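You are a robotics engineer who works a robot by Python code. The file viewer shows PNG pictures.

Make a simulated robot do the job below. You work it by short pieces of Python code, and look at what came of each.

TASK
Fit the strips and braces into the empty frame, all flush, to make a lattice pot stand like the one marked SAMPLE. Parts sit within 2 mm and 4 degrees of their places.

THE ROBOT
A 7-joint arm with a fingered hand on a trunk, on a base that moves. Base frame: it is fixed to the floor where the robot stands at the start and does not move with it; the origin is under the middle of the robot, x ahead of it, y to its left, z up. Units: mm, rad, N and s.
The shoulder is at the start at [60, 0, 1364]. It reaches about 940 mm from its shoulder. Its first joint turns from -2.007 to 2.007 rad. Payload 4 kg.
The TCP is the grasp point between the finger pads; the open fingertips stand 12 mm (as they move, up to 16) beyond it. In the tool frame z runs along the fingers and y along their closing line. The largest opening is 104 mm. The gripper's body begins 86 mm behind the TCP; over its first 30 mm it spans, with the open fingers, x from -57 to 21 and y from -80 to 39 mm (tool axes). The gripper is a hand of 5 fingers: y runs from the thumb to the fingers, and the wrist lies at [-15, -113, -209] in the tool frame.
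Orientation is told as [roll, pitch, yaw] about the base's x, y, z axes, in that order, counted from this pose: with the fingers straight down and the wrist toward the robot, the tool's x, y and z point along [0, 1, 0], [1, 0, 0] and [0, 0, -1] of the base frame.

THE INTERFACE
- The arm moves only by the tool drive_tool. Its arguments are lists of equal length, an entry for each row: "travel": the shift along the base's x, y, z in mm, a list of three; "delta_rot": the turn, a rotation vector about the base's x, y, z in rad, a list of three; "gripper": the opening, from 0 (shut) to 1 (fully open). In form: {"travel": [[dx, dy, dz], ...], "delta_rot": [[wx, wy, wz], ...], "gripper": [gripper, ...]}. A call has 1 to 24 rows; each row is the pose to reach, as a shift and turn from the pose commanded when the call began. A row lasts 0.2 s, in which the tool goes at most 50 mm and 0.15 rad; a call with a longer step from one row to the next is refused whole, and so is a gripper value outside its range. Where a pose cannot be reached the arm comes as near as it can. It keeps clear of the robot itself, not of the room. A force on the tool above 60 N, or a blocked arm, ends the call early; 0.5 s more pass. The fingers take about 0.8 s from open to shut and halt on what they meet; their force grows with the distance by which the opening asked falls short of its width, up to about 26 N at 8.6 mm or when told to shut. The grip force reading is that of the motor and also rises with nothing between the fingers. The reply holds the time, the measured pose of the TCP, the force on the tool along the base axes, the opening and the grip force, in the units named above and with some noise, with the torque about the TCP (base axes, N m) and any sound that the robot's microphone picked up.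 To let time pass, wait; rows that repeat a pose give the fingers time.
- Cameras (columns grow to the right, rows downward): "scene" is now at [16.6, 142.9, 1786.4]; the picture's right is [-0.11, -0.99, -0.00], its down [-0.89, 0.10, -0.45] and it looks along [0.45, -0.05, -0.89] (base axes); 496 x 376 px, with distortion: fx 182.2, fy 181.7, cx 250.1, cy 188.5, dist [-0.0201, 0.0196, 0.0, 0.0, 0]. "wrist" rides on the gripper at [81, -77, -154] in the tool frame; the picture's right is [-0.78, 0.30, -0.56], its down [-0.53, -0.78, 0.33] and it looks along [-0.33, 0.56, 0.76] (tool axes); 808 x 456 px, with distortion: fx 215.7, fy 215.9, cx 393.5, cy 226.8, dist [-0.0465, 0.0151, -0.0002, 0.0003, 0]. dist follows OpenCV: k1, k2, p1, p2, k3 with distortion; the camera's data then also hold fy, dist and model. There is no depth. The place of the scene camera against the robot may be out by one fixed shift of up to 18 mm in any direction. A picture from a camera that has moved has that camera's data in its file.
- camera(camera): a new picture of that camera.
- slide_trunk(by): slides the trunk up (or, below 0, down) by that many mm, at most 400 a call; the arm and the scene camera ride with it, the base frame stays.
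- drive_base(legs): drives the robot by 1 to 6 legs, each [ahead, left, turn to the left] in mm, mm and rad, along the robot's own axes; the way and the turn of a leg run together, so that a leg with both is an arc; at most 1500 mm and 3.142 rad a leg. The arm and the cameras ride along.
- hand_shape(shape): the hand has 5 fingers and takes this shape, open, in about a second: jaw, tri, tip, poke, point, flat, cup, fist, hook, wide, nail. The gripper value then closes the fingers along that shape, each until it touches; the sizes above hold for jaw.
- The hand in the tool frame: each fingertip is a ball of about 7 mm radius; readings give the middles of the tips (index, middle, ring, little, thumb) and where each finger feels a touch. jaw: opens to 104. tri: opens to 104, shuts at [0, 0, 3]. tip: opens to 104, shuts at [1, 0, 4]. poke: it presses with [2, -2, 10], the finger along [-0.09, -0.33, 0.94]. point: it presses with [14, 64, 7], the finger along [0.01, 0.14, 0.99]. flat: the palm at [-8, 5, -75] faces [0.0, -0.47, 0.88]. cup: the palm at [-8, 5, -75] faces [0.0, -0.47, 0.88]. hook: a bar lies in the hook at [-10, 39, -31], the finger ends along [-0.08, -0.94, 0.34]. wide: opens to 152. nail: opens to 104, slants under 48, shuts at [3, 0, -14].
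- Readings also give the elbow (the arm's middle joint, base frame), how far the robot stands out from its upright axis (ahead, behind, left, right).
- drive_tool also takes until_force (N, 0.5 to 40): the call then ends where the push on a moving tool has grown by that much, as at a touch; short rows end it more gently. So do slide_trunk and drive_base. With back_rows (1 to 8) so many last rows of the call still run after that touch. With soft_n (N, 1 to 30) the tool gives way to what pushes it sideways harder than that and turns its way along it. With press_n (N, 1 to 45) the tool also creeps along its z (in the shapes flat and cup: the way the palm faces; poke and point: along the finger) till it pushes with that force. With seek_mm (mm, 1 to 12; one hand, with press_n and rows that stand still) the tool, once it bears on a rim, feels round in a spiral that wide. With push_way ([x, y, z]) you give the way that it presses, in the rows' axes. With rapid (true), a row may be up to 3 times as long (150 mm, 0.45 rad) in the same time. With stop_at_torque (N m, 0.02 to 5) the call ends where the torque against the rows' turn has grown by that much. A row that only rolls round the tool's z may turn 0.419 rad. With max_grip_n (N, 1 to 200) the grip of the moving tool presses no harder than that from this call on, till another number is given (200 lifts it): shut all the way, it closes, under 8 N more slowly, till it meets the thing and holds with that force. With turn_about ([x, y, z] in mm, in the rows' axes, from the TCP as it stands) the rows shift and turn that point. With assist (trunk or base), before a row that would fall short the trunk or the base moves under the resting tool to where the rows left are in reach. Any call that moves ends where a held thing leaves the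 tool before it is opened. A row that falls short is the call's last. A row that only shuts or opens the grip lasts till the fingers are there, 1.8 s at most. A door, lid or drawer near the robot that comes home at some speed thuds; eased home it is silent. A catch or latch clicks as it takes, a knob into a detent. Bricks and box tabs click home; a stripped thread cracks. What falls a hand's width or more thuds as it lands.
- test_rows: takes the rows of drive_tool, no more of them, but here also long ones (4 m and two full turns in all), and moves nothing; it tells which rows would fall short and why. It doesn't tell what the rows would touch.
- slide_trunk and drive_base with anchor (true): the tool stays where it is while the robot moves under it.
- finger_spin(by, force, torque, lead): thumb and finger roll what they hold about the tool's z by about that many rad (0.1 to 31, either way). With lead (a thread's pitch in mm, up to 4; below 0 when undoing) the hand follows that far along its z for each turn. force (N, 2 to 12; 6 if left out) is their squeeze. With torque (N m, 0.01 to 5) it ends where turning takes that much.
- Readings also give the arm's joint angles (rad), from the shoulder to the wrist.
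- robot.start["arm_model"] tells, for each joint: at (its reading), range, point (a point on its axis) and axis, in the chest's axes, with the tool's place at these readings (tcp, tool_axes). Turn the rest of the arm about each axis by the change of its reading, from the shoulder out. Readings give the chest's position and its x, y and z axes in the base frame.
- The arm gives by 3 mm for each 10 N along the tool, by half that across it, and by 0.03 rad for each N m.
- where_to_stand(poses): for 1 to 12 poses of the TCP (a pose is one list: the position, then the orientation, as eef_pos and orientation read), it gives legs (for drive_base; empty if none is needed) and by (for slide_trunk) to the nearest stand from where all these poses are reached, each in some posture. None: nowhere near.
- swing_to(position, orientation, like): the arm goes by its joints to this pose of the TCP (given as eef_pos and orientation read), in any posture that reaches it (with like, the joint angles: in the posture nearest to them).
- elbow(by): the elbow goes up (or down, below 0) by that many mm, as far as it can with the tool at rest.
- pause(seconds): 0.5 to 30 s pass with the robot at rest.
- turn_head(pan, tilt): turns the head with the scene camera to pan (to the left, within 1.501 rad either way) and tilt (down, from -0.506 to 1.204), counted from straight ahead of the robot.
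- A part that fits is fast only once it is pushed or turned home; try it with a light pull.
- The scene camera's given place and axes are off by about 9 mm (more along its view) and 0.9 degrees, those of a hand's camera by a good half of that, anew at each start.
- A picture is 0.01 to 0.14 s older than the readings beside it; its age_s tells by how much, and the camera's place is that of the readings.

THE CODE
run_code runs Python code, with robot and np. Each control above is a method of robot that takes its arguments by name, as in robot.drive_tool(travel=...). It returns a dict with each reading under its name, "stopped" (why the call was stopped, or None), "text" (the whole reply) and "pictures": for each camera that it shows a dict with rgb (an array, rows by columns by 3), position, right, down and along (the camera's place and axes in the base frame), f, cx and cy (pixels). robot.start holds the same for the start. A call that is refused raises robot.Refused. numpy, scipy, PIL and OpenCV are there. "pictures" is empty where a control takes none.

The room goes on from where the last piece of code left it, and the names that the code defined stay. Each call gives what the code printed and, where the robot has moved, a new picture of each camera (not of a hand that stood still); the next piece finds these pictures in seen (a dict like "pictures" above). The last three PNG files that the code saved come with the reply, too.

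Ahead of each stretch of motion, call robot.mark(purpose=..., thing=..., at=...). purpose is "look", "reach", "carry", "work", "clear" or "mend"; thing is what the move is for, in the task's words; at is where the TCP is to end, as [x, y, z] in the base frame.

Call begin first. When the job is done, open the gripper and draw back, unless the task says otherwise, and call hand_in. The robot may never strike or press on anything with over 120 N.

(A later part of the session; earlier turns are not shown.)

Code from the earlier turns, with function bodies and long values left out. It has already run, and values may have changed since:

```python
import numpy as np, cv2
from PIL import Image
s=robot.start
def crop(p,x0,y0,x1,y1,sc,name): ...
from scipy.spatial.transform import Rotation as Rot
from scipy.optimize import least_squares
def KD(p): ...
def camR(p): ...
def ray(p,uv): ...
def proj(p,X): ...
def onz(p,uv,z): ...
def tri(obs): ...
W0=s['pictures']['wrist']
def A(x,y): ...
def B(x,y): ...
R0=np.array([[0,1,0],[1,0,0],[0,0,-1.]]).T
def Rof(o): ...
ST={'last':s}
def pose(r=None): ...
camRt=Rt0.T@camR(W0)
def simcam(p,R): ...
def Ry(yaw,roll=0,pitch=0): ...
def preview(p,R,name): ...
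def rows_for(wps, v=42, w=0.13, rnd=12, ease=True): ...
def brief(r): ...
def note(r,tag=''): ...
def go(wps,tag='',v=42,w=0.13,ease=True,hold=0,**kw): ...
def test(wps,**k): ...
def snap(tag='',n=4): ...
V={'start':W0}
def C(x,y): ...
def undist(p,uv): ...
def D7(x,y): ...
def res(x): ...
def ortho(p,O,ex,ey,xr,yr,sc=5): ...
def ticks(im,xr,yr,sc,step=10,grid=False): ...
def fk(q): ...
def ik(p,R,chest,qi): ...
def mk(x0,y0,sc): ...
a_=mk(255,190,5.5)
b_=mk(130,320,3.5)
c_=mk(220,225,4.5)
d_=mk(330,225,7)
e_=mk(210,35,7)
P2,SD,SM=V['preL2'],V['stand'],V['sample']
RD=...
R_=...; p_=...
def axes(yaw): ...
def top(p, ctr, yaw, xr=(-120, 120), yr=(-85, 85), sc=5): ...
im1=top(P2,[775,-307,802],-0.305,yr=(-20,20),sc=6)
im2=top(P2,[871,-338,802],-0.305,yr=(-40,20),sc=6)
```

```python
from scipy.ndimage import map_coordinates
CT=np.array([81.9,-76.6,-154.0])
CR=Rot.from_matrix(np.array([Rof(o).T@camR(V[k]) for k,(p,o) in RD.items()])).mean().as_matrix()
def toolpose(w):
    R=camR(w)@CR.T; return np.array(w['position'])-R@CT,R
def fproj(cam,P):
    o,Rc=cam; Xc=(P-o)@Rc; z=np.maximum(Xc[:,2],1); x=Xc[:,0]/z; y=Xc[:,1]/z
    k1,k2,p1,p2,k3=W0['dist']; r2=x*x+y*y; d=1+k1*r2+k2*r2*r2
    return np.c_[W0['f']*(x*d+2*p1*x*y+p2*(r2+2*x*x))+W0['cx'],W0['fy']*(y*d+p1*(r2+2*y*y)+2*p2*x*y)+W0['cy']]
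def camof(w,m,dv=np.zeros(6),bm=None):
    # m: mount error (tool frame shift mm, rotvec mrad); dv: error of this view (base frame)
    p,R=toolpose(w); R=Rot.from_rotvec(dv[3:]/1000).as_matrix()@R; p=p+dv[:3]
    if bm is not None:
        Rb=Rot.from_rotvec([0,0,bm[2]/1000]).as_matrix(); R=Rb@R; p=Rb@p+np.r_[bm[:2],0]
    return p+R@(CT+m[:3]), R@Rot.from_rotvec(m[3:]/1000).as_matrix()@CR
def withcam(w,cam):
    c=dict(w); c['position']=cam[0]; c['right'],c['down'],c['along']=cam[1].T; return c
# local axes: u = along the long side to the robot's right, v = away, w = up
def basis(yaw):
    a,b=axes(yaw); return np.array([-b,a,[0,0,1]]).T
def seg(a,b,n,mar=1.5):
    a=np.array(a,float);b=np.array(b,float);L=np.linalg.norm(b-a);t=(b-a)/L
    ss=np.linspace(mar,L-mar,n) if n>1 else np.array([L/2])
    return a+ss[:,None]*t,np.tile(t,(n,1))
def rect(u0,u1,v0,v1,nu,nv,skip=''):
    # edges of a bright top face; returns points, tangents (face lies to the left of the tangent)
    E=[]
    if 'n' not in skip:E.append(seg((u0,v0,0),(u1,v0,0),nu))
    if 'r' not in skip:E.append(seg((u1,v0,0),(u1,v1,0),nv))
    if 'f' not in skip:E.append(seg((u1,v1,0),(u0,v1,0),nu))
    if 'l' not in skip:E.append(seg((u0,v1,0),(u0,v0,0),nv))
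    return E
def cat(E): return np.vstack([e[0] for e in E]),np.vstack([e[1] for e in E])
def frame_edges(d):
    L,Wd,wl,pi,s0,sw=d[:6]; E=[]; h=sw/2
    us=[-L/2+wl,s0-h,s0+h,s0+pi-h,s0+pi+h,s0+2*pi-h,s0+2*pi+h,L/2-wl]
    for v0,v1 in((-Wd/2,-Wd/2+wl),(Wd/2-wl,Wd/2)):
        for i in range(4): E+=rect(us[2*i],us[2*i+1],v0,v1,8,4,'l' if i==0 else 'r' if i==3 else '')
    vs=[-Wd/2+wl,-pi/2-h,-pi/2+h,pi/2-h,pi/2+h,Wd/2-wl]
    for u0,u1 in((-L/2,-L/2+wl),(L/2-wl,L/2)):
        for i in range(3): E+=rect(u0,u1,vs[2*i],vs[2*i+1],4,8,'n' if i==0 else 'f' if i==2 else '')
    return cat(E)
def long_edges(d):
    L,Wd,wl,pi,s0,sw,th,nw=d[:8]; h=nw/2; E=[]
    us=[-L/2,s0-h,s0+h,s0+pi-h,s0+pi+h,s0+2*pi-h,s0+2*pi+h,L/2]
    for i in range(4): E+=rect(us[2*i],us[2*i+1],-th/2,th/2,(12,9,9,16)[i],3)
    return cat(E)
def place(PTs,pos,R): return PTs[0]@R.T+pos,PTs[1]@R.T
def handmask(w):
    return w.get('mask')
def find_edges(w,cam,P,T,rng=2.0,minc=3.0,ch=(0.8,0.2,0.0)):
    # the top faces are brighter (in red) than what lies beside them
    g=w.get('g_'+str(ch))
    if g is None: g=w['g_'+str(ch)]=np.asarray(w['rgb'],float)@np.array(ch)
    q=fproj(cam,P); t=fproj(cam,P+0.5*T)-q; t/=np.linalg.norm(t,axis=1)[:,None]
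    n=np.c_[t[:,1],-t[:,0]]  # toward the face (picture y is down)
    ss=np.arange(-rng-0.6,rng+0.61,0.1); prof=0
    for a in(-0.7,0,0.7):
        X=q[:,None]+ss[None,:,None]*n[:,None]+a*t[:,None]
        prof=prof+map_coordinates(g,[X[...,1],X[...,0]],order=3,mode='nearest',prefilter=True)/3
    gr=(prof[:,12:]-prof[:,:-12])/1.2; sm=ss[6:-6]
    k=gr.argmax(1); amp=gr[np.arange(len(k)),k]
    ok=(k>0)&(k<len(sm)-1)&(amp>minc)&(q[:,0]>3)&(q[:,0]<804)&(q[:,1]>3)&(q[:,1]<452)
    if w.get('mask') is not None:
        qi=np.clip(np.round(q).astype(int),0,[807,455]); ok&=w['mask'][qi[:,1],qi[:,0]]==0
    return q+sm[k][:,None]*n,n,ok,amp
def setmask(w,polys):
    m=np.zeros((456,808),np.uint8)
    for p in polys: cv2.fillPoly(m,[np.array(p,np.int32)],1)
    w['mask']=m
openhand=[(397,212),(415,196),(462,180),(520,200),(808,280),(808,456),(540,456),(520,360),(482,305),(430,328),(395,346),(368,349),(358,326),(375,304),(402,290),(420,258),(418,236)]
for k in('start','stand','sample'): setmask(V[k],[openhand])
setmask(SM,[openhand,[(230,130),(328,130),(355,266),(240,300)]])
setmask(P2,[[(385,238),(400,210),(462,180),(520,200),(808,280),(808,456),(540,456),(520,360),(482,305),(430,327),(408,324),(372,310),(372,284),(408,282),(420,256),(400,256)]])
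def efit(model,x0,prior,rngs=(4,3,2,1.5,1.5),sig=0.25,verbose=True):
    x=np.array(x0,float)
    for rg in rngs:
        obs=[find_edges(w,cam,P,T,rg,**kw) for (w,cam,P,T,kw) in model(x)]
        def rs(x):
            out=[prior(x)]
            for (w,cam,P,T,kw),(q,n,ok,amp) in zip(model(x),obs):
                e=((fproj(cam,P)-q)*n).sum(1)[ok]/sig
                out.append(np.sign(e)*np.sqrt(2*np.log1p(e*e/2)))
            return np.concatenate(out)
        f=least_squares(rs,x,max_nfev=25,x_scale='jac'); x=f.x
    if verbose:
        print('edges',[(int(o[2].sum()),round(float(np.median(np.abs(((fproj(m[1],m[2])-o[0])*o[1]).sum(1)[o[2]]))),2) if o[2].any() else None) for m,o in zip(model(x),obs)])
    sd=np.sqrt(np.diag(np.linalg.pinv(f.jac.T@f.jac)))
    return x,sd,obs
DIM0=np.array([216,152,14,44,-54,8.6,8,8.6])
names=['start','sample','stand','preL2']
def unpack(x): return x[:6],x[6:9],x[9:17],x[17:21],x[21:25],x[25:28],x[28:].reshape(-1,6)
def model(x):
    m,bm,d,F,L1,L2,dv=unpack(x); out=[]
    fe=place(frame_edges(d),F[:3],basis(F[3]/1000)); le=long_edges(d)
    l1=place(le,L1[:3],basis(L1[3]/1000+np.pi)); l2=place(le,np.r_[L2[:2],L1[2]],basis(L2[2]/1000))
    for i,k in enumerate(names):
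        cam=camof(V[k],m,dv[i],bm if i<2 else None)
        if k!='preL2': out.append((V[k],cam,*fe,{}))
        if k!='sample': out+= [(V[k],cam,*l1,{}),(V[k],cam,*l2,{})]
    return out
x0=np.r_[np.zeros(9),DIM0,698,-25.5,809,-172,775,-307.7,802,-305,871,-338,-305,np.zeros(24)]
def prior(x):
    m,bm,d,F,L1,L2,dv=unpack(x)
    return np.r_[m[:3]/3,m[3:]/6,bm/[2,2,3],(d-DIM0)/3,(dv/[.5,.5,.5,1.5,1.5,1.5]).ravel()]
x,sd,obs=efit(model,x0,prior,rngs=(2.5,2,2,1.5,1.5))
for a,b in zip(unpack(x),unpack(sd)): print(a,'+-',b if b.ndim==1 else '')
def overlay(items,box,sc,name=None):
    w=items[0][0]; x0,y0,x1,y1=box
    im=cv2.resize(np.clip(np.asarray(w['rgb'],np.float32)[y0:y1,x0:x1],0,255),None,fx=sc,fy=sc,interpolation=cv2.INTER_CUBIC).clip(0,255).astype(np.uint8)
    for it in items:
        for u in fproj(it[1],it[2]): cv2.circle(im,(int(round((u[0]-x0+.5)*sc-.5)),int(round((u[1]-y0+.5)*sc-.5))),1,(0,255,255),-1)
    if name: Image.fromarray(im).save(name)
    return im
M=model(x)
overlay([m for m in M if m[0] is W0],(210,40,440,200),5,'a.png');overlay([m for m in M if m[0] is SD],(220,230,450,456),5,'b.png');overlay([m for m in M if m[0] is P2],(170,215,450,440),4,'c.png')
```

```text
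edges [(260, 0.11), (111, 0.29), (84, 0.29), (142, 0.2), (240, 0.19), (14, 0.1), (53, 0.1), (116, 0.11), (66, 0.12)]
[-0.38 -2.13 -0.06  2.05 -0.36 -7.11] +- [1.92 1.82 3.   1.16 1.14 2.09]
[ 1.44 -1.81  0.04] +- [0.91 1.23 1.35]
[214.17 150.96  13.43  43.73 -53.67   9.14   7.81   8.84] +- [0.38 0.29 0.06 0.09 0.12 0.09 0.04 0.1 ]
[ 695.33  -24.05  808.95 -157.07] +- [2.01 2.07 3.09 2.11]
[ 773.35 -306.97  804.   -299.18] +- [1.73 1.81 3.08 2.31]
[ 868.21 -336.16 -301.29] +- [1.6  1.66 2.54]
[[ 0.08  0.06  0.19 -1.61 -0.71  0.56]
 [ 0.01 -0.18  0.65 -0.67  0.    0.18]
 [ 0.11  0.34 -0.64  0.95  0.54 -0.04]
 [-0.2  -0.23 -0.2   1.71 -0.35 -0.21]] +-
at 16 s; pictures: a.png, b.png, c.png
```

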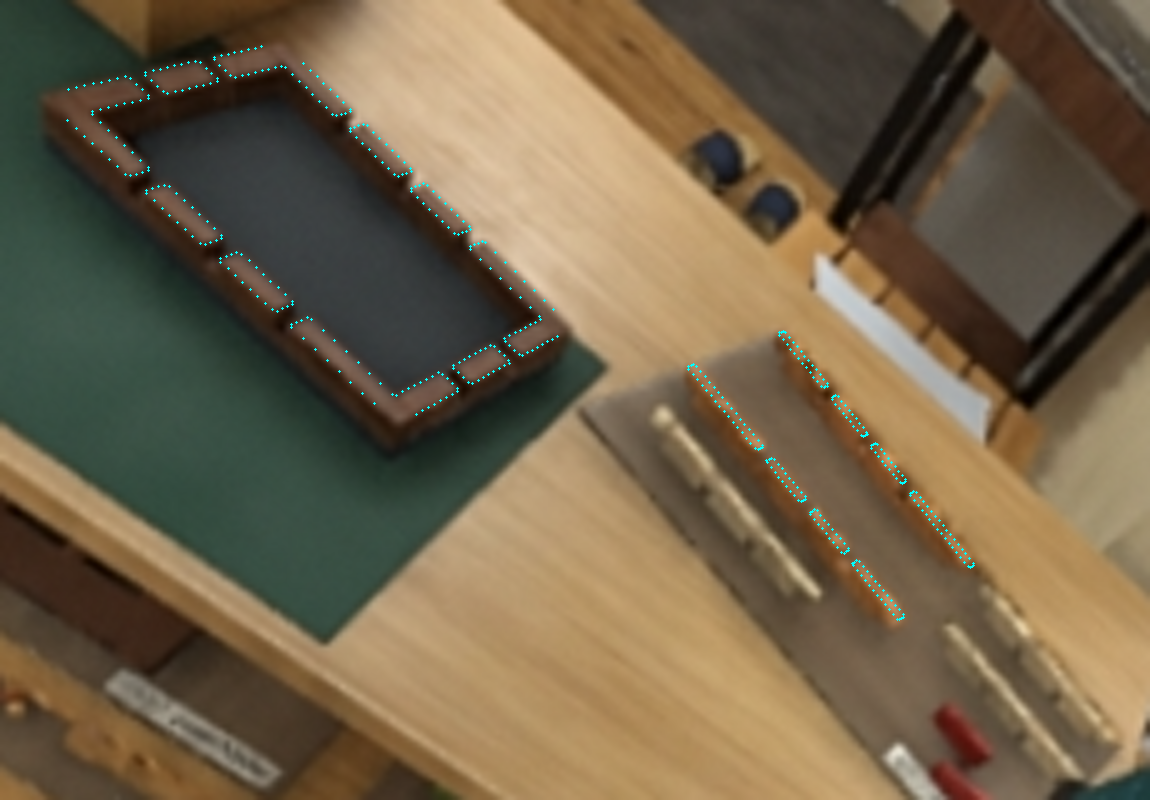

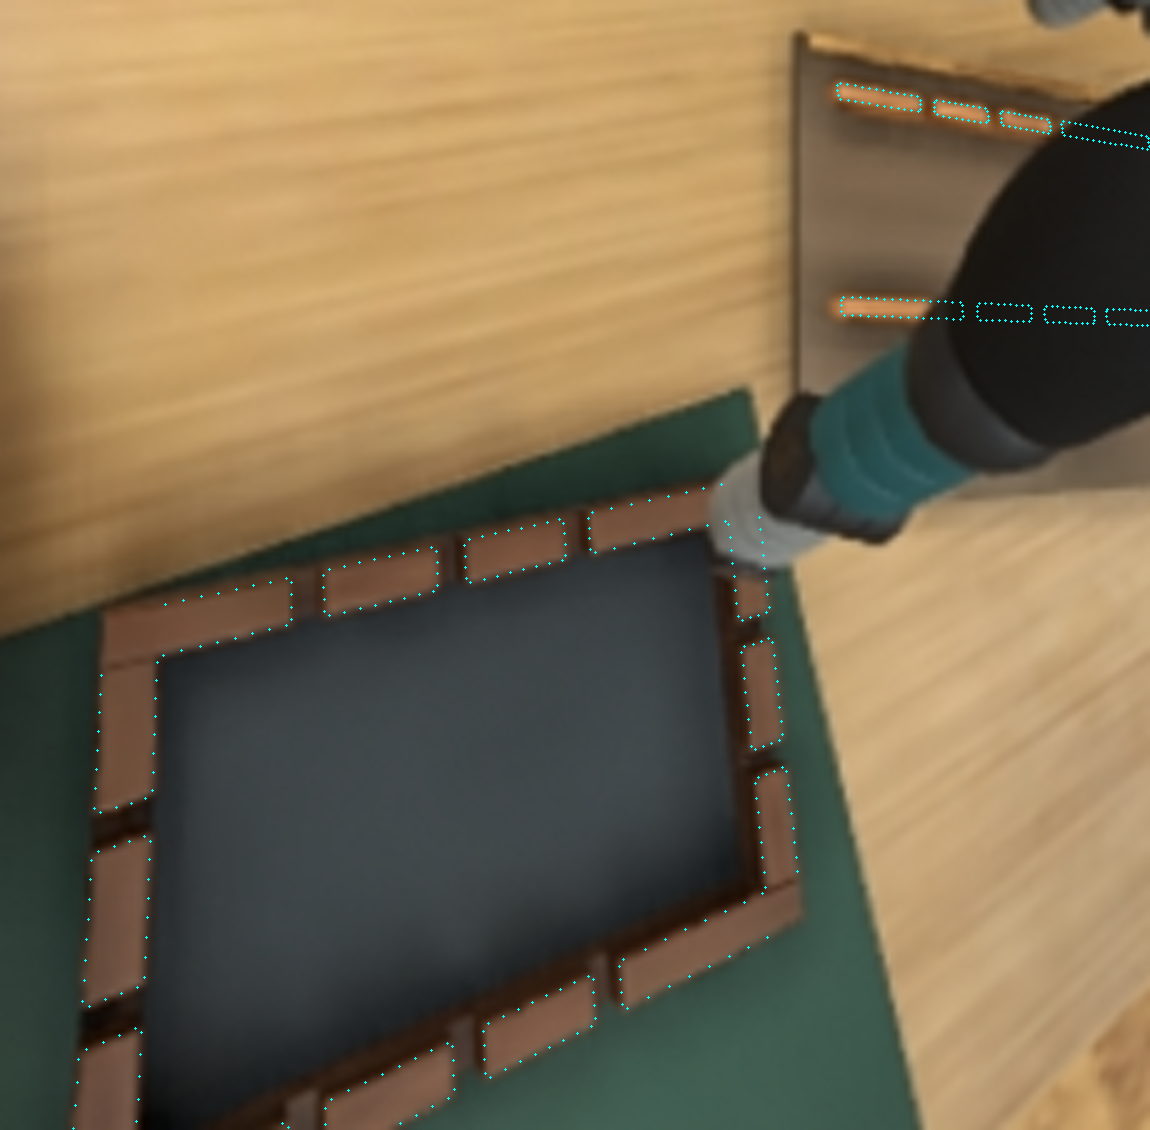

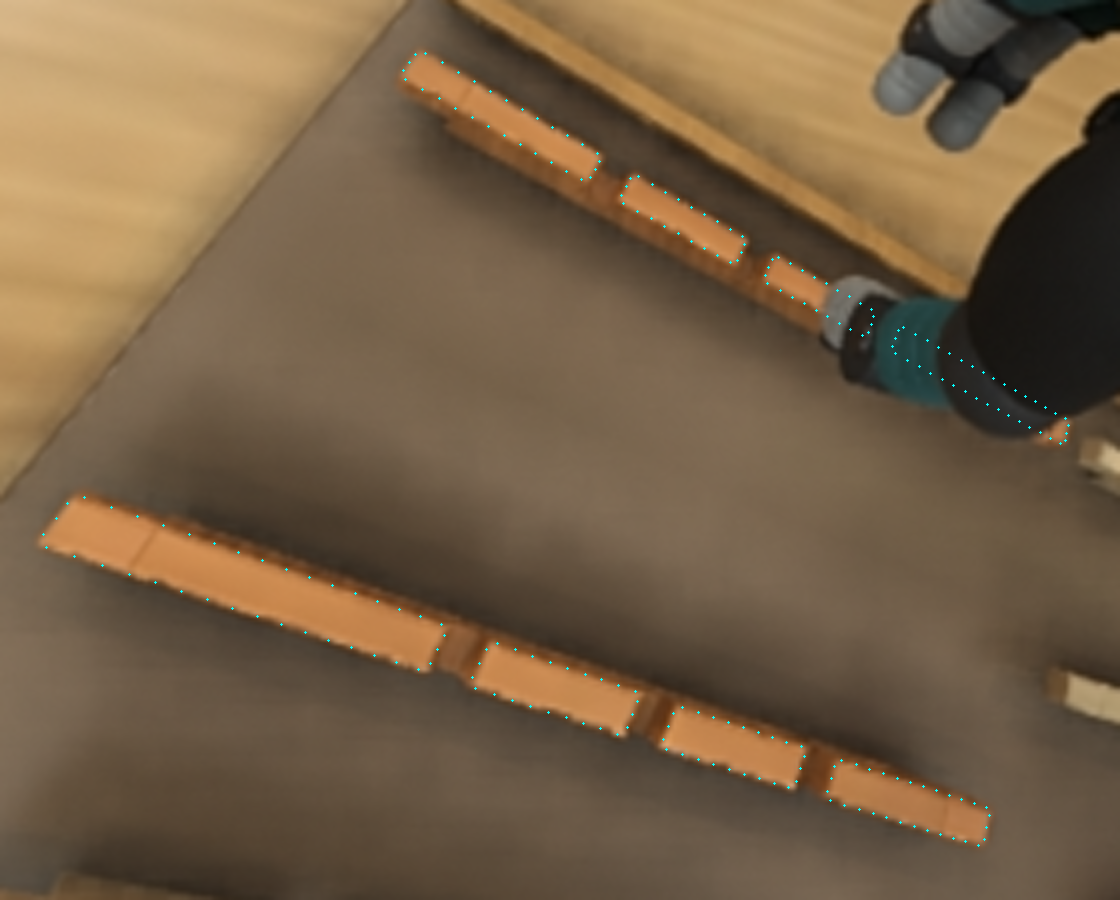

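```python
XB=x.copy(); MT=x[:6].copy()
def tipsover(w,tips,box,sc,m):
    cam=(CT+m[:3],Rot.from_rotvec(m[3:]/1000).as_matrix()@CR)
    x0,y0,x1,y1=box
    im=cv2.resize(np.asarray(w['rgb'],np.float32)[y0:y1,x0:x1],None,fx=sc,fy=sc,interpolation=cv2.INTER_CUBIC).clip(0,255).astype(np.uint8)
    for t in tips:
        t=np.array(t);d=t-cam[0];d/=np.linalg.norm(d);a=np.cross(d,[0,0,1]);a/=np.linalg.norm(a);b=np.cross(d,a)
        th=np.linspace(0,2*np.pi,40,endpoint=False)[:,None]
        for u in fproj(cam,np.vstack([t+7*(np.cos(th)*a+np.sin(th)*b),t])): cv2.circle(im,(int(round((u[0]-x0+.5)*sc-.5)),int(round((u[1]-y0+.5)*sc-.5))),1,(255,0,0),-1)
    return im
tp=ST['last']['fingertips']
i1=tipsover(P2,[tp[0],tp[1],tp[4]],(365,210,435,315),9,MT); i2=tipsover(SM,s['fingertips'],(355,195,460,355),6,MT)
Image.fromarray(np.hstack([i1,i2[:i1.shape[0]]])).save('a.png')
```

```text
at 16 s; pictures: a.png
```

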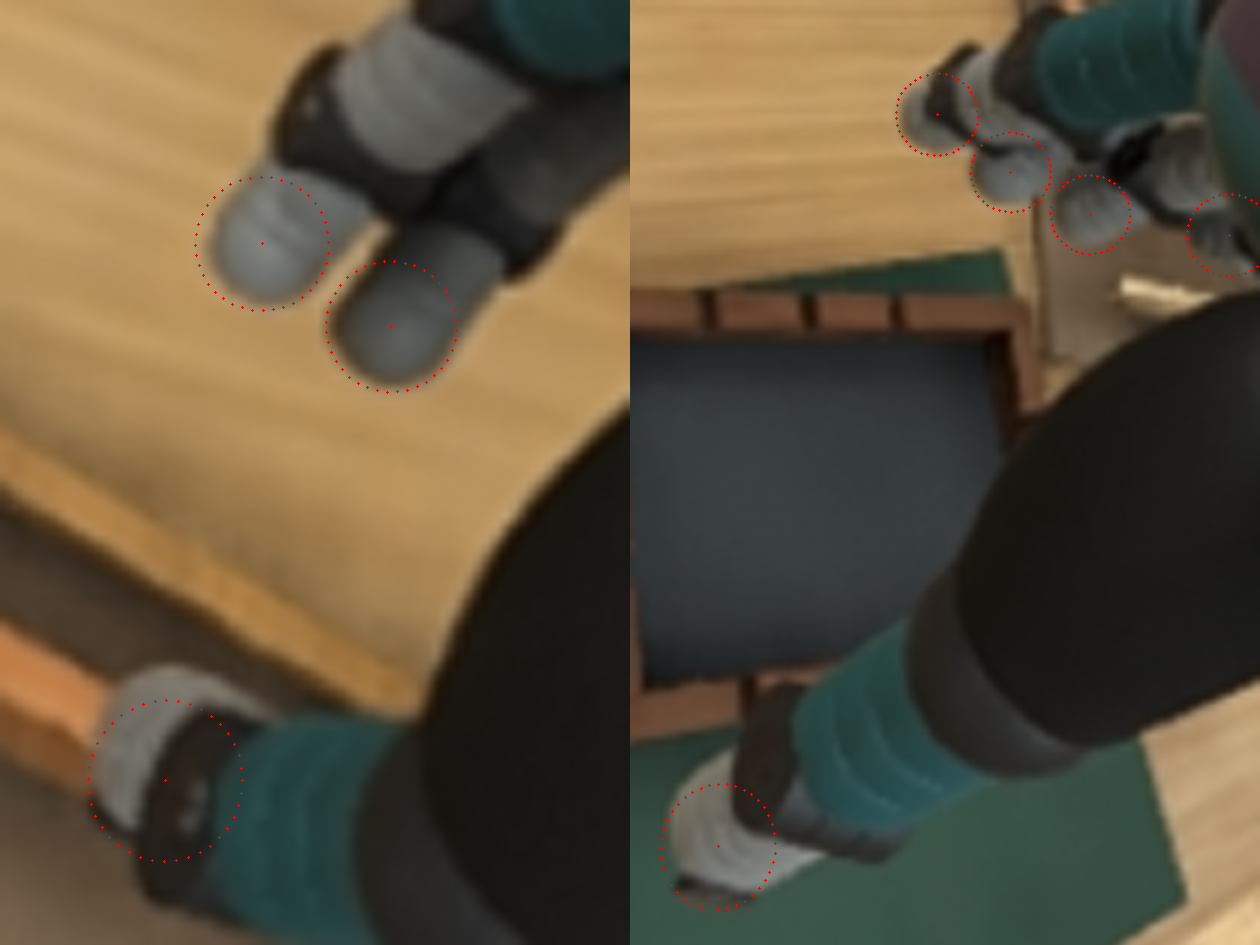

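```python
def sync(w):
    ST['cp'],ST['cR']=toolpose(w)
    print('tool',ST['cp'],1000*Rot.from_matrix(ST['cR']@R0.T).as_euler('xyz'))
sync(P2)
m,bm,DIM,F,L1,L2,dv=[a.copy() for a in unpack(XB)]
yaw=L2[2]/1000; g=np.r_[L2[:2],L1[2]]+basis(yaw)@[10,0,-2.5]; print(g)
robot.mark(purpose="reach",thing="far long strip",at=g.tolist())
r=go([(g+[0,0,25],Ry(yaw),0.23,25),(g,Ry(yaw),0.23,10)],'g')
c=snap('gL2'); sync(c); print(r['fingertips'])
crop(c,270,150,470,330,5.5,'a.png')
```

```text
tool [ 876.   -333.21  863.66] [   2.84    1.35 -294.09]
[ 865.24 -345.71  801.5 ]
t 18.0 stop None pos [864.1, -347.2, 804.3] ori [0.0, -0.001, -0.294] F [-0.3, -0.7, 0.4] T [0.01, -0.03, 0.03] w 24.2 gf 0.0
tool [ 863.87 -346.9   802.92] [   2.78    0.73 -295.29]
[[8.4, 18.9, 3.8], [-9.1, 18.6, 3.6], [-24.2, -7.0, -56.5], [-36.2, -8.2, -62.0], [-0.6, -20.0, 3.0]]
at 18 s; pictures: scene, wrist, a.png
```

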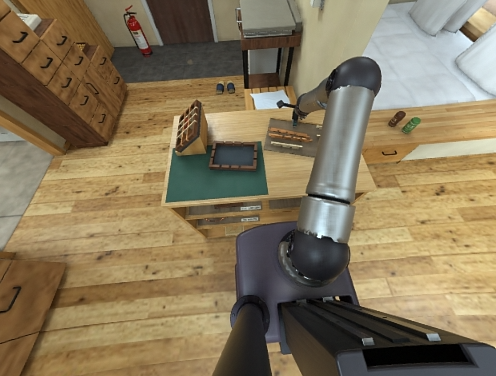

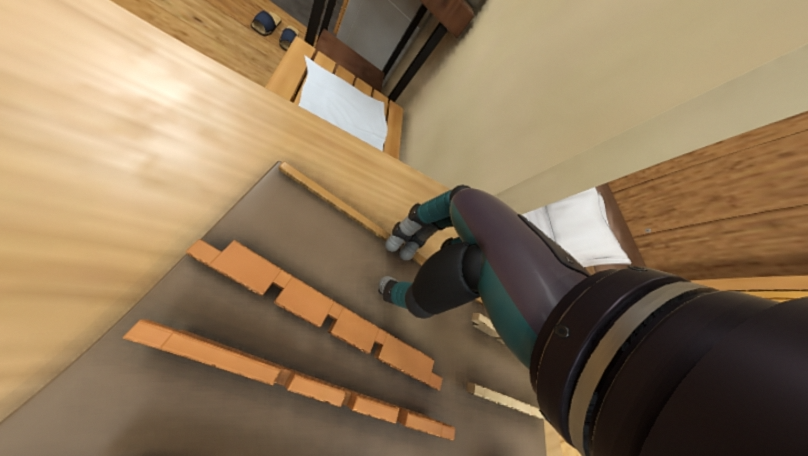

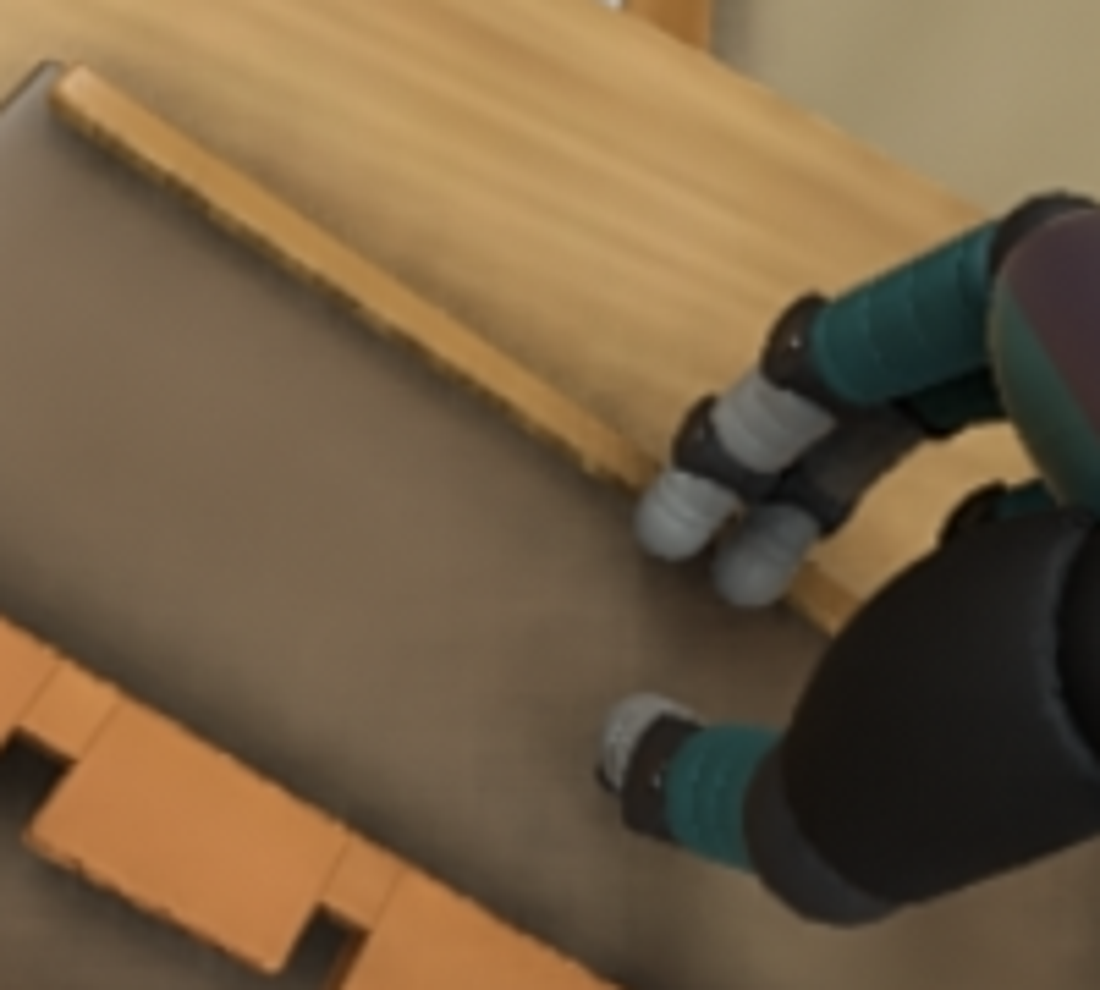

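```python
print(r['text'])
G2=V['gL2']; cam=camof(G2,MT)
le=long_edges(DIM)
l1=place(le,L1[:3],basis(L1[3]/1000+np.pi)); l2=place(le,np.r_[L2[:2],L1[2]],basis(L2[2]/1000))
overlay([(G2,cam,*l1),(G2,cam,*l2)],(110,150,480,450),3.5,'a.png')
ST_save=dict(ST); ST['cp'],ST['cR']=toolpose(P2); ST['g']=0.38
print(np.round(np.c_[rows_for([(g+[0,0,25],Ry(yaw),0.23,25),(g,Ry(yaw),0.23,10)])['travel'],rows_for([(g+[0,0,25],Ry(yaw),0.23,25),(g,Ry(yaw),0.23,10)])['gripper']],3))
ST.update(ST_save)
print(tri([(withcam(P2,camof(P2,MT)),a_(147,110)),(withcam(G2,cam),mk(270,150,5.5)(68,80))]))
```

```text
time_s: 18.0
eef_pos: [864.1, -347.2, 804.3]
orientation: [0.0, -0.001, -0.294]
wrist_force: [-0.3, -0.7, 0.4]
ft_torque: [0.01, -0.03, 0.03]
gripper_width: 24.2
grip_force: 0.0
shape: tri
fingertips: [[8.4, 18.9, 3.8], [-9.1, 18.6, 3.6], [-24.2, -7.0, -56.5], [-36.2, -8.2, -62.0], [-0.6, -20.0, 3.0]]
touch: [-, [-11.5, 23.2, 8.9], -, -, -]
joint angles: [0.34, 1.145, 0.188, 1.216, 2.279, -0.199, -2.37]
elbow: [499.5, -302.8, 1257.6]
joints allow a turn about the tool's z of: [1.571, -0.349]
trunk travel left (down, up): [-693.0, 297.0]
robot x, y, heading: [137.2, -197.9, 0.001]
stands out: [780.0, 276.0, 276.0, 276.0]
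chest position: [140.6, -196.4, 1114.0]
chest axes: [[1.0, -0.0033, -0.002], [0.0033, 1.0, 0.0], [0.002, 0.0, 1.0]]
head pan, tilt: [-0.112, 1.105]
[[ -2.04  -2.37  -7.04   0.35]
 [ -7.06  -8.21 -24.82   0.28]
 [-10.37 -12.05 -40.78   0.23]
 [-10.75 -12.5  -51.07   0.23]
 [-10.75 -12.5  -59.08   0.23]
 [-10.75 -12.5  -62.16   0.23]]
(array([ 932.54, -236.99,  784.24]), [1.1005378807243063, 1.1005378807243804])
at 18 s; pictures: a.png
```

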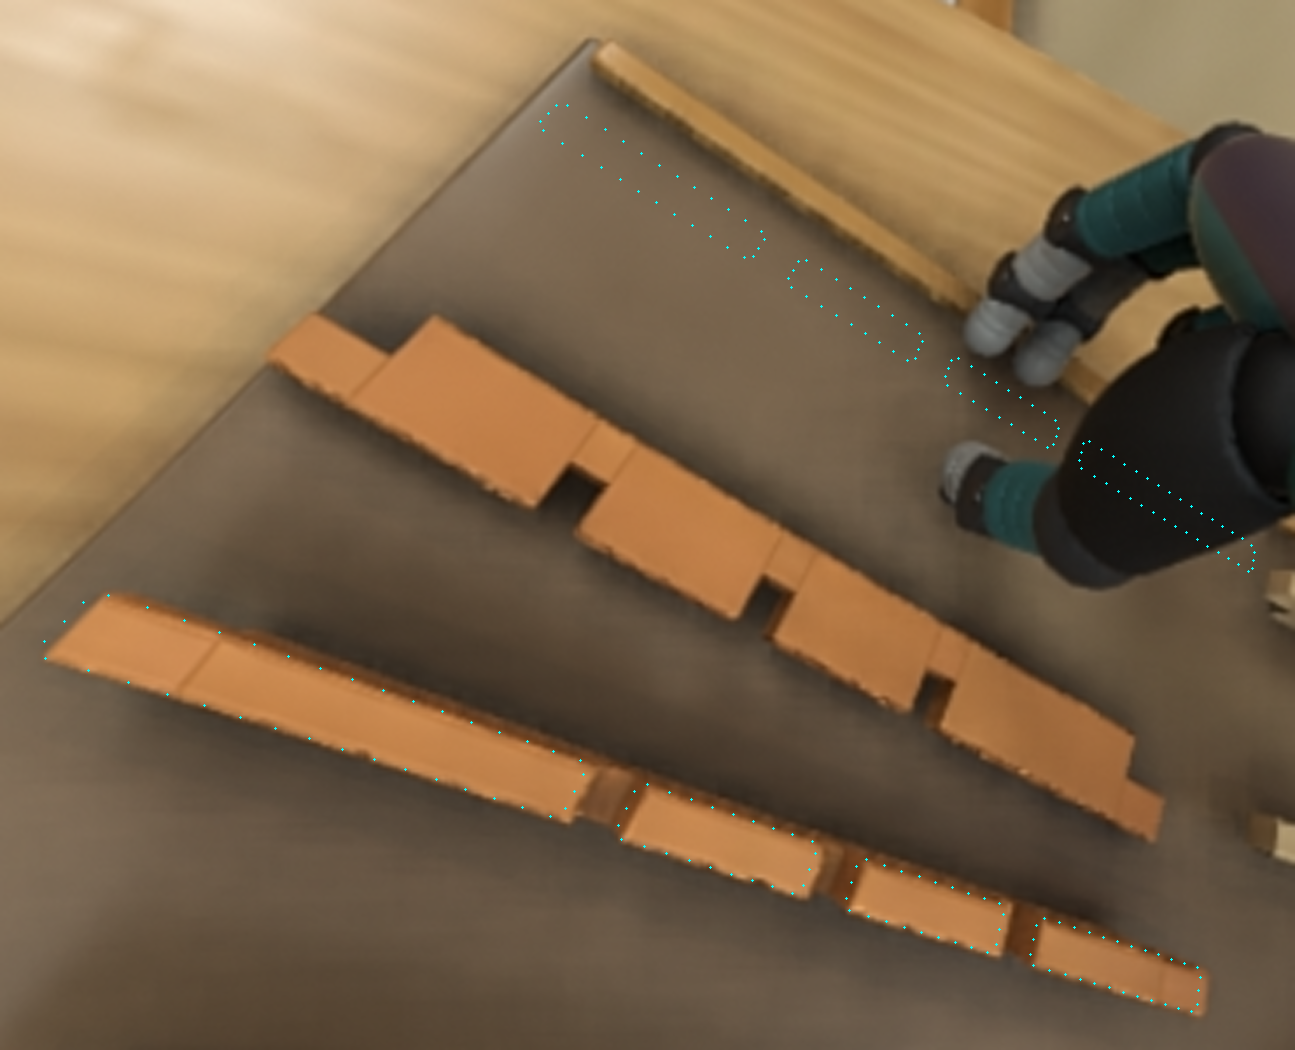

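```python
setmask(G2,[[(382,243),(398,215),(462,180),(520,200),(808,280),(808,456),(540,456),(520,360),(482,305),(425,322),(402,308),(374,300),(375,274),(410,278),(416,262),(398,262)]])
G2c=withcam(G2,camof(G2,MT)); P2c=withcam(P2,camof(P2,MT,dv[3]))
O=np.r_[L2[:2],793]; yw=L2[2]/1000
Image.fromarray(np.vstack([top(G2c,O,yw,(-125,125),(-45,115),5.5)])).save('a.png')
Image.fromarray(np.vstack([top(w,np.r_[L2[:2],z],yw,(-125,25),(-45,-5),8) for z in (790,795) for w in (G2c,P2c)])).save('b.png')
```

```text
at 18 s; pictures: a.png, b.png
```

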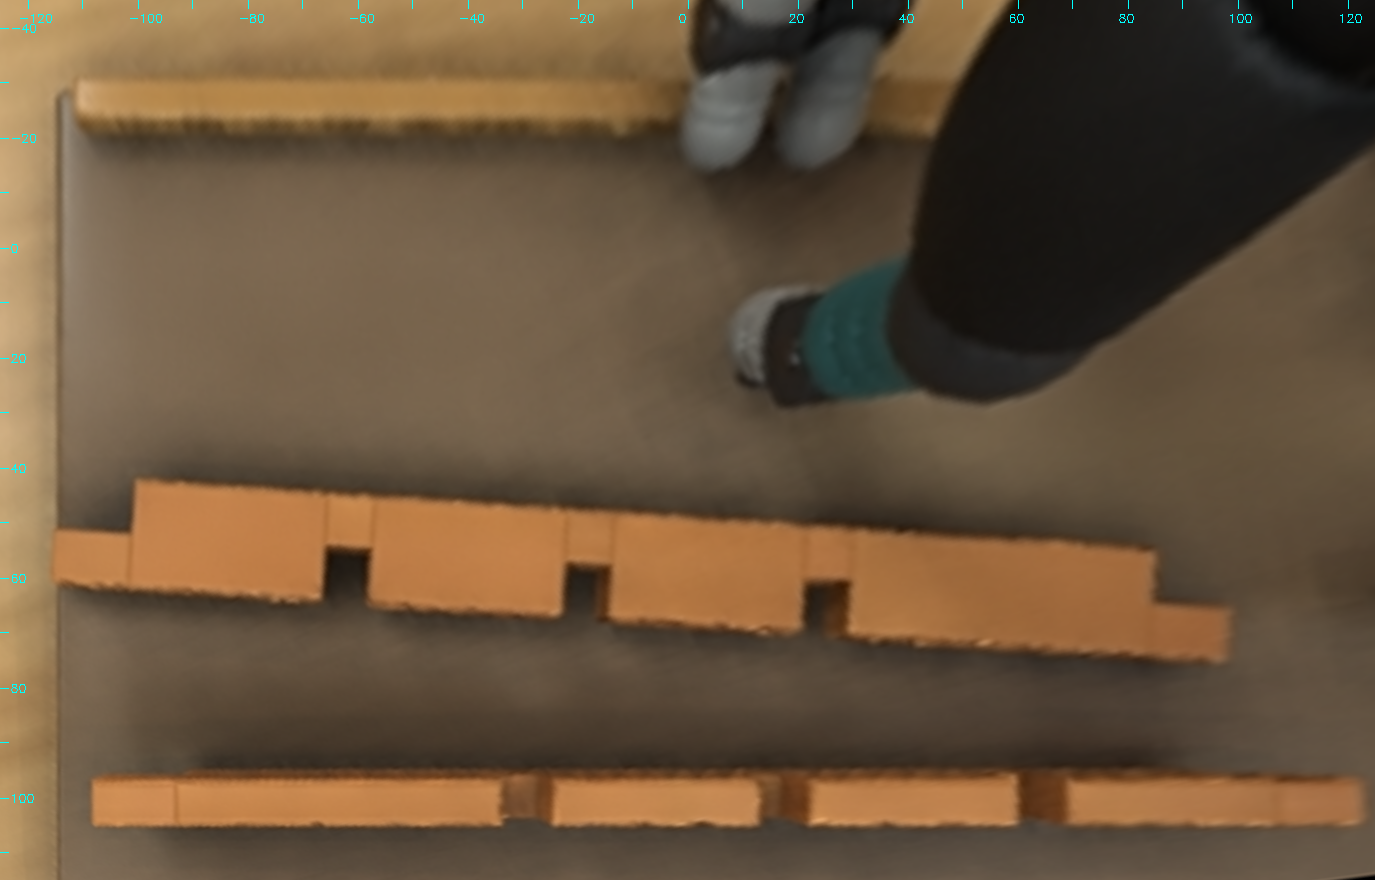

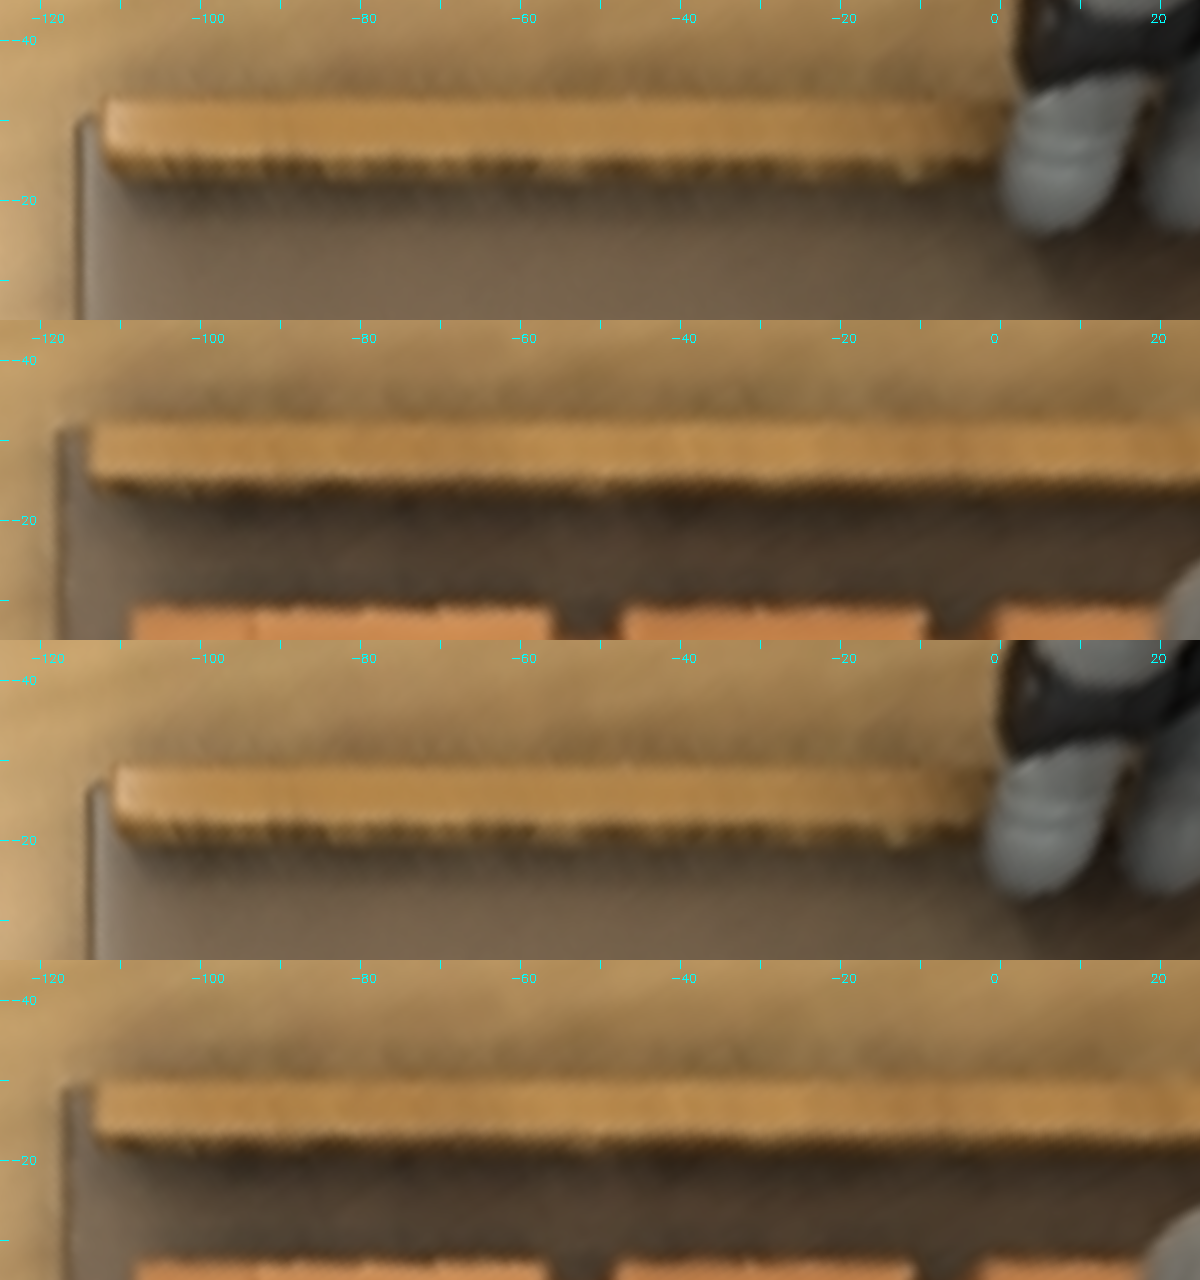

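```python
# rim edges and tray level in the camera-only geometry, and fingertip circles
def prof_line(w,O,yw,u0,u1,v0,v1):
    a,b=axes(yw); im=ortho(w,O,-b,a,(u0,u1),(v0,v1),10).astype(float)
    return np.arange(v0,v1,0.1),im.mean(1)
for nm,w in(('G2',G2c),('P2',P2c)):
    vs,pf=prof_line(w,np.r_[L2[:2],790],yw,-100,-20,15,38)
    print(nm,[ (round(v,1),int(p[0]),int(p[2])) for v,p in zip(vs[::5],pf[::5])])
def tipfit(w,t,m):
    cam=(CT+m[:3],Rot.from_rotvec(m[3:]/1000).as_matrix()@CR)
    u=fproj(cam,np.array([t]))[0]; rad=6.5/np.linalg.norm(np.array(t)-cam[0])*215.7
    im=np.asarray(w['rgb'],float); gch=im[...,0]-im[...,2]; pts=[]
    for th in np.radians(np.linspace(40,210,18)):
        d=np.array([np.cos(th),np.sin(th)]); ss=np.arange(rad-3,rad+3,0.1); X=u+ss[:,None]*d
        pr=map_coordinates(gch,[X[:,1],X[:,0]],order=3); gr=pr[10:]-pr[:-10]; pts.append(u+ss[5+gr.argmax()]*d)
    pts=np.array(pts); f=least_squares(lambda x:np.linalg.norm(pts-x[:2],axis=1)-x[2],np.r_[u,rad],loss='soft_l1',f_scale=.2)
    print(u,f.x,rad,np.std(f.fun)); return f.x
tipobs=[(np.array(t),tipfit(P2,t,MT)) for t in tp[:2]]
tipobs+=[(np.array(t),tipfit(SM,t,MT)) for t in s['fingertips'][1:3]]
```

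```text
G2 [(np.float64(15.0), 108, 68), (np.float64(15.5), 106, 67), (np.float64(16.0), 104, 65), (np.float64(16.5), 102, 64), (np.float64(17.0), 98, 61), (np.float64(17.5), 95, 59), (np.float64(18.0), 91, 57), (np.float64(18.5), 88, 55), (np.float64(19.0), 85, 53), (np.float64(19.5), 83, 52), (np.float64(20.0), 80, 50), (np.float64(20.5), 78, 48), (np.float64(21.0), 76, 45), (np.float64(21.5), 76, 42), (np.float64(22.0), 79, 41), (np.float64(22.5), 84, 42), (np.float64(23.0), 91, 42), (np.float64(23.5), 96, 42), (np.float64(24.0), 102, 41), (np.float64(24.5), 112, 45), (np.float64(25.0), 129, 55), (np.float64(25.5), 148, 68), (np.float64(26.0), 164, 77), (np.float64(26.5), 173, 81), (np.float64(27.0), 176, 80), (np.float64(27.5), 176, 77), (np.float64(28.0), 176, 74), (np.float64(28.5), 175, 73), (np.float64(29.0), 175, 72), (np.float64(29.5), 175, 72), (np.float64(30.0), 176, 73), (np.float64(30.5), 176, 74), (np.float64(31.0), 175, 76), (np.float64(31.5), 172, 75), (np.float64(32.0), 165, 73), (np.float64(32.5), 155, 69), (np.float64(33.0), 146, 65), (np.float64(33.5), 140, 63), (np.float64(34.0), 137, 64), (np.float64(34.5), 137, 66), (np.float64(35.0), 138, 68), (np.float64(35.5), 139, 69), (np.float64(36.0), 141, 70), (np.float64(36.5), 143, 72), (np.float64(37.0), 145, 73), (np.float64(37.5), 147, 74)]
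P2 [(np.float64(15.0), 80, 49), (np.float64(15.5), 80, 48), (np.float64(16.0), 79, 47), (np.float64(16.5), 77, 46), (np.float64(17.0), 76, 45), (np.float64(17.5), 74, 44), (np.float64(18.0), 72, 43), (np.float64(18.5), 69, 42), (np.float64(19.0), 67, 41), (np.float64(19.5), 64, 39), (np.float64(20.0), 62, 38), (np.float64(20.5), 59, 36), (np.float64(21.0), 57, 34), (np.float64(21.5), 56, 31), (np.float64(22.0), 56, 29), (np.float64(22.5), 59, 27), (np.float64(23.0), 65, 27), (np.float64(23.5), 73, 29), (np.float64(24.0), 85, 32), (np.float64(24.5), 101, 40), (np.float64(25.0), 122, 52), (np.float64(25.5), 144, 66), (np.float64(26.0), 162, 76), (np.float64(26.5), 173, 81), (np.float64(27.0), 177, 80), (np.float64(27.5), 178, 77), (np.float64(28.0), 178, 75), (np.float64(28.5), 177, 73), (np.float64(29.0), 178, 73), (np.float64(29.5), 178, 73), (np.float64(30.0), 178, 75), (np.float64(30.5), 178, 76), (np.float64(31.0), 175, 76), (np.float64(31.5), 169, 74), (np.float64(32.0), 159, 70), (np.float64(32.5), 150, 65), (np.float64(33.0), 142, 62), (np.float64(33.5), 137, 62), (np.float64(34.0), 135, 63), (np.float64(34.5), 135, 65), (np.float64(35.0), 136, 67), (np.float64(35.5), 138, 69), (np.float64(36.0), 139, 69), (np.float64(36.5), 141, 70), (np.float64(37.0), 143, 72), (np.float64(37.5), 146, 73)]
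[393.63 236.6 ] [394.47 236.79   6.54] 6.879234383631126 0.07015516552522597
[407.96 245.8 ] [408.36 245.7    6.72] 6.681393397648837 0.11161037463515397
[417.94 223.26] [417.4  222.76   5.86] 6.113836911497074 0.13424679842005047
[431.22 230.29] [431.35 229.43   5.88] 5.999471849764043 0.11357698206997373
at 18 s; pictures: none, as the robot has not moved
```

```python
names=['start','sample','stand','preL2','gL2']
rimuv=[proj(G2c,np.r_[L2[:2],790]+basis(yw)@[u,25.2,0])[0] for u in(-100,-20)]
tipG=np.array([-9.1,18.6,3.6])
def model(x):
    m,bm,d,F,L1,L2,dv=unpack(x); out=[]
    fe=place(frame_edges(d),F[:3],basis(F[3]/1000)); le=long_edges(d)
    l1=place(le,L1[:3],basis(L1[3]/1000+np.pi)); l2=place(le,np.r_[L2[:2],L1[2]],basis(L2[2]/1000))
    for i,k in enumerate(names):
        cam=camof(V[k],m,dv[i],bm if i<2 else None)
        if i<3: out.append((V[k],cam,*fe,{}))
        if k!='sample': out.append((V[k],cam,*l1,{}))
        if k in('start','stand','preL2'): out.append((V[k],cam,*l2,{}))
    return out
def tipres(m):
    cam=(CT+m[:3],Rot.from_rotvec(m[3:]/1000).as_matrix()@CR)
    return ((fproj(cam,np.array([t for t,_ in tipobs]))-np.array([o[:2] for _,o in tipobs]))/0.6).ravel()
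rimn=undist(G2,rimuv)
def rimline(x):
    m,bm,d,F,L1,L2,dv=unpack(x); o,Rc=camof(G2,m,dv[4]); D=np.c_[rimn,[1,1]]@Rc.T
    return o+D*((L1[2]-14-o[2])/D[:,2])[:,None]
def touchres(x):
    dv=unpack(x)[6]; a,b=rimline(x); p,R=toolpose(G2); t=p+dv[4][:3]+R@tipG
    return (np.linalg.norm(np.cross(t-a,(b-a)/np.linalg.norm(b-a)))-7.0)/0.8
def prior(x):
    m,bm,d,F,L1,L2,dv=unpack(x)
    return np.r_[m[:3]/3.5,m[3:]/6,bm/[2,2,3],(d-DIM0)/3,(dv/[.5,.5,.5,1.5,1.5,1.5]).ravel(),tipres(m),touchres(x)]
x,sd,obs=efit(model,np.r_[XB,np.zeros(6)],prior,rngs=(2.5,2,1.5,1.5))
for a,b in zip(unpack(x),unpack(sd)): print(a,'+-',b if b.ndim==1 else '')
print(tipres(x[:6]),touchres(x),rimline(x))
XB=x.copy(); MT=x[:6].copy(); m,bm,DIM,F,L1,L2,dv=[a.copy() for a in unpack(XB)]
```

```text
edges [(260, 0.11), (111, 0.3), (84, 0.29), (142, 0.21), (240, 0.15), (14, 0.1), (53, 0.1), (116, 0.12), (66, 0.11), (113, 0.12)]
[ 1.66 -4.64 -2.86  1.55 -0.82 -5.34] +- [0.59 0.62 0.7  1.1  1.02 1.47]
[ 1.06 -1.11 -0.26] +- [0.76 1.12 1.29]
[214.64 151.26  13.47  43.75 -53.7    9.13   7.81   8.79] +- [0.26 0.22 0.06 0.07 0.1  0.09 0.03 0.07]
[ 693.88  -21.41  811.37 -159.2 ] +- [0.65 0.86 0.69 1.54]
[ 771.33 -304.99  806.68 -301.81] +- [0.54 0.7  0.67 1.65]
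[ 866.3  -334.4  -303.83] +- [0.51 0.64 2.  ]
[[ 0.03  0.27  0.31 -0.78 -0.71  1.2 ]
 [ 0.04 -0.34  0.68 -1.    0.01  0.25]
 [-0.23  0.1  -0.5   0.41  1.23 -0.43]
 [-0.26 -0.76  0.    1.58 -0.31 -0.96]
 [ 0.42  0.73 -0.49  0.28 -0.19  0.56]] +- 
[-0.47 -0.77 -0.22 -0.62  0.92  0.75 -0.6   1.11] 0.9168290227878939 [[ 920.38 -244.99  792.68]
 [ 896.59 -321.24  792.68]]
at 18 s; pictures: none, as the robot has not moved
```

```python
def testposes(ps):
    rows=dict(travel=[(np.array(p)-ST['cp']).tolist() for p,R in ps],delta_rot=[Rot.from_matrix(R@ST['cR'].T).as_rotvec().tolist() for p,R in ps],gripper=[ST['g']]*len(ps))
    r=robot.test_rows(**rows); print(r['text']); return r
y1=L1[3]/1000; g1=L1[:3]+basis(y1)@[-10,0,-2.5]
Fy=F[3]/1000; put=F[:3]+basis(Fy)@[10,-DIM[3]/2,-2.5]; print(g1,put)
ps=[(ST['cp']+[0,0,40],ST['cR']),(g1+[0,0,40],Ry(y1)),(g1,Ry(y1)),(g1+[0,0,60],Ry(y1))]
for t in np.linspace(0,1,9)[1:]: ps.append((g1+(put-g1)*t+[0,0,60],Ry(y1+(Fy+np.pi-y1)*t)))
ps.append((put,Ry(Fy+np.pi)))
t=testposes(ps)
```

```text
[ 774.3  -295.45  804.18] [670.69 -27.82 808.87]
every row is in reach
fingertips at the last pose, as now bent (base frame): [[652.0, -33.0, 804.0], [654.0, -16.0, 804.0], [683.0, -5.0, 864.0], [685.0, 6.0, 870.0], [691.0, -31.0, 805.0]]
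at 18 s; pictures: scene, wrist
```

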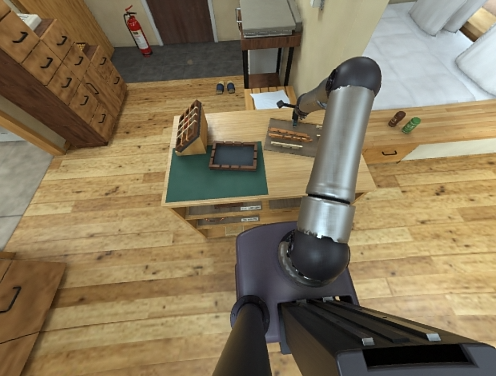

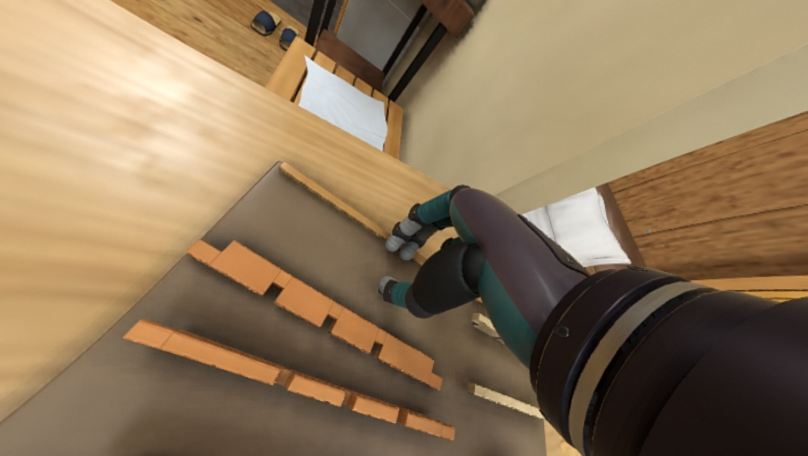

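```python
robot.mark(purpose="reach",thing="near long strip",at=g1.tolist())
cp=ST['cp'].copy()
r=go([(cp+[-1,0,12],ST['cR'],0.23,8),(cp+[-10,5,42],Ry(y1),0.26,20),(g1+[5,-3,42],Ry(y1),0.31,30),(g1+[0,0,26],Ry(y1),0.31,10)],'pre')
c=snap('preL1'); print(g1+[0,0,26]); sync(c); print(r['joint angles'],r['elbow'],r['fingertips'])
le=long_edges(DIM); l1=place(le,L1[:3],basis(L1[3]/1000+np.pi))
_=overlay([(c,camof(c,MT),*l1)],(230,150,500,380),4.5,'a.png')
```

```text
t 20.5 stop None pos [775.5, -296.3, 829.3] ori [-0.007, 0.0, -0.302] F [0.0, 0.1, -0.2] T [0.03, 0.02, -0.02] w 31.6 gf 0.1
[ 774.3  -295.45  830.18]
tool [ 775.25 -295.56  830.98] [  -7.49   -0.79 -302.96]
[-0.014, 0.916, -0.243, 1.655, 2.382, 0.073, -2.142] [477.8, -193.0, 1326.1] [[8.6, 23.3, 4.3], [-9.2, 23.3, 4.5], [-24.2, -7.0, -56.5], [-36.2, -8.2, -62.0], [-0.9, -23.9, 2.3]]
at 21 s; pictures: scene, wrist, a.png
```

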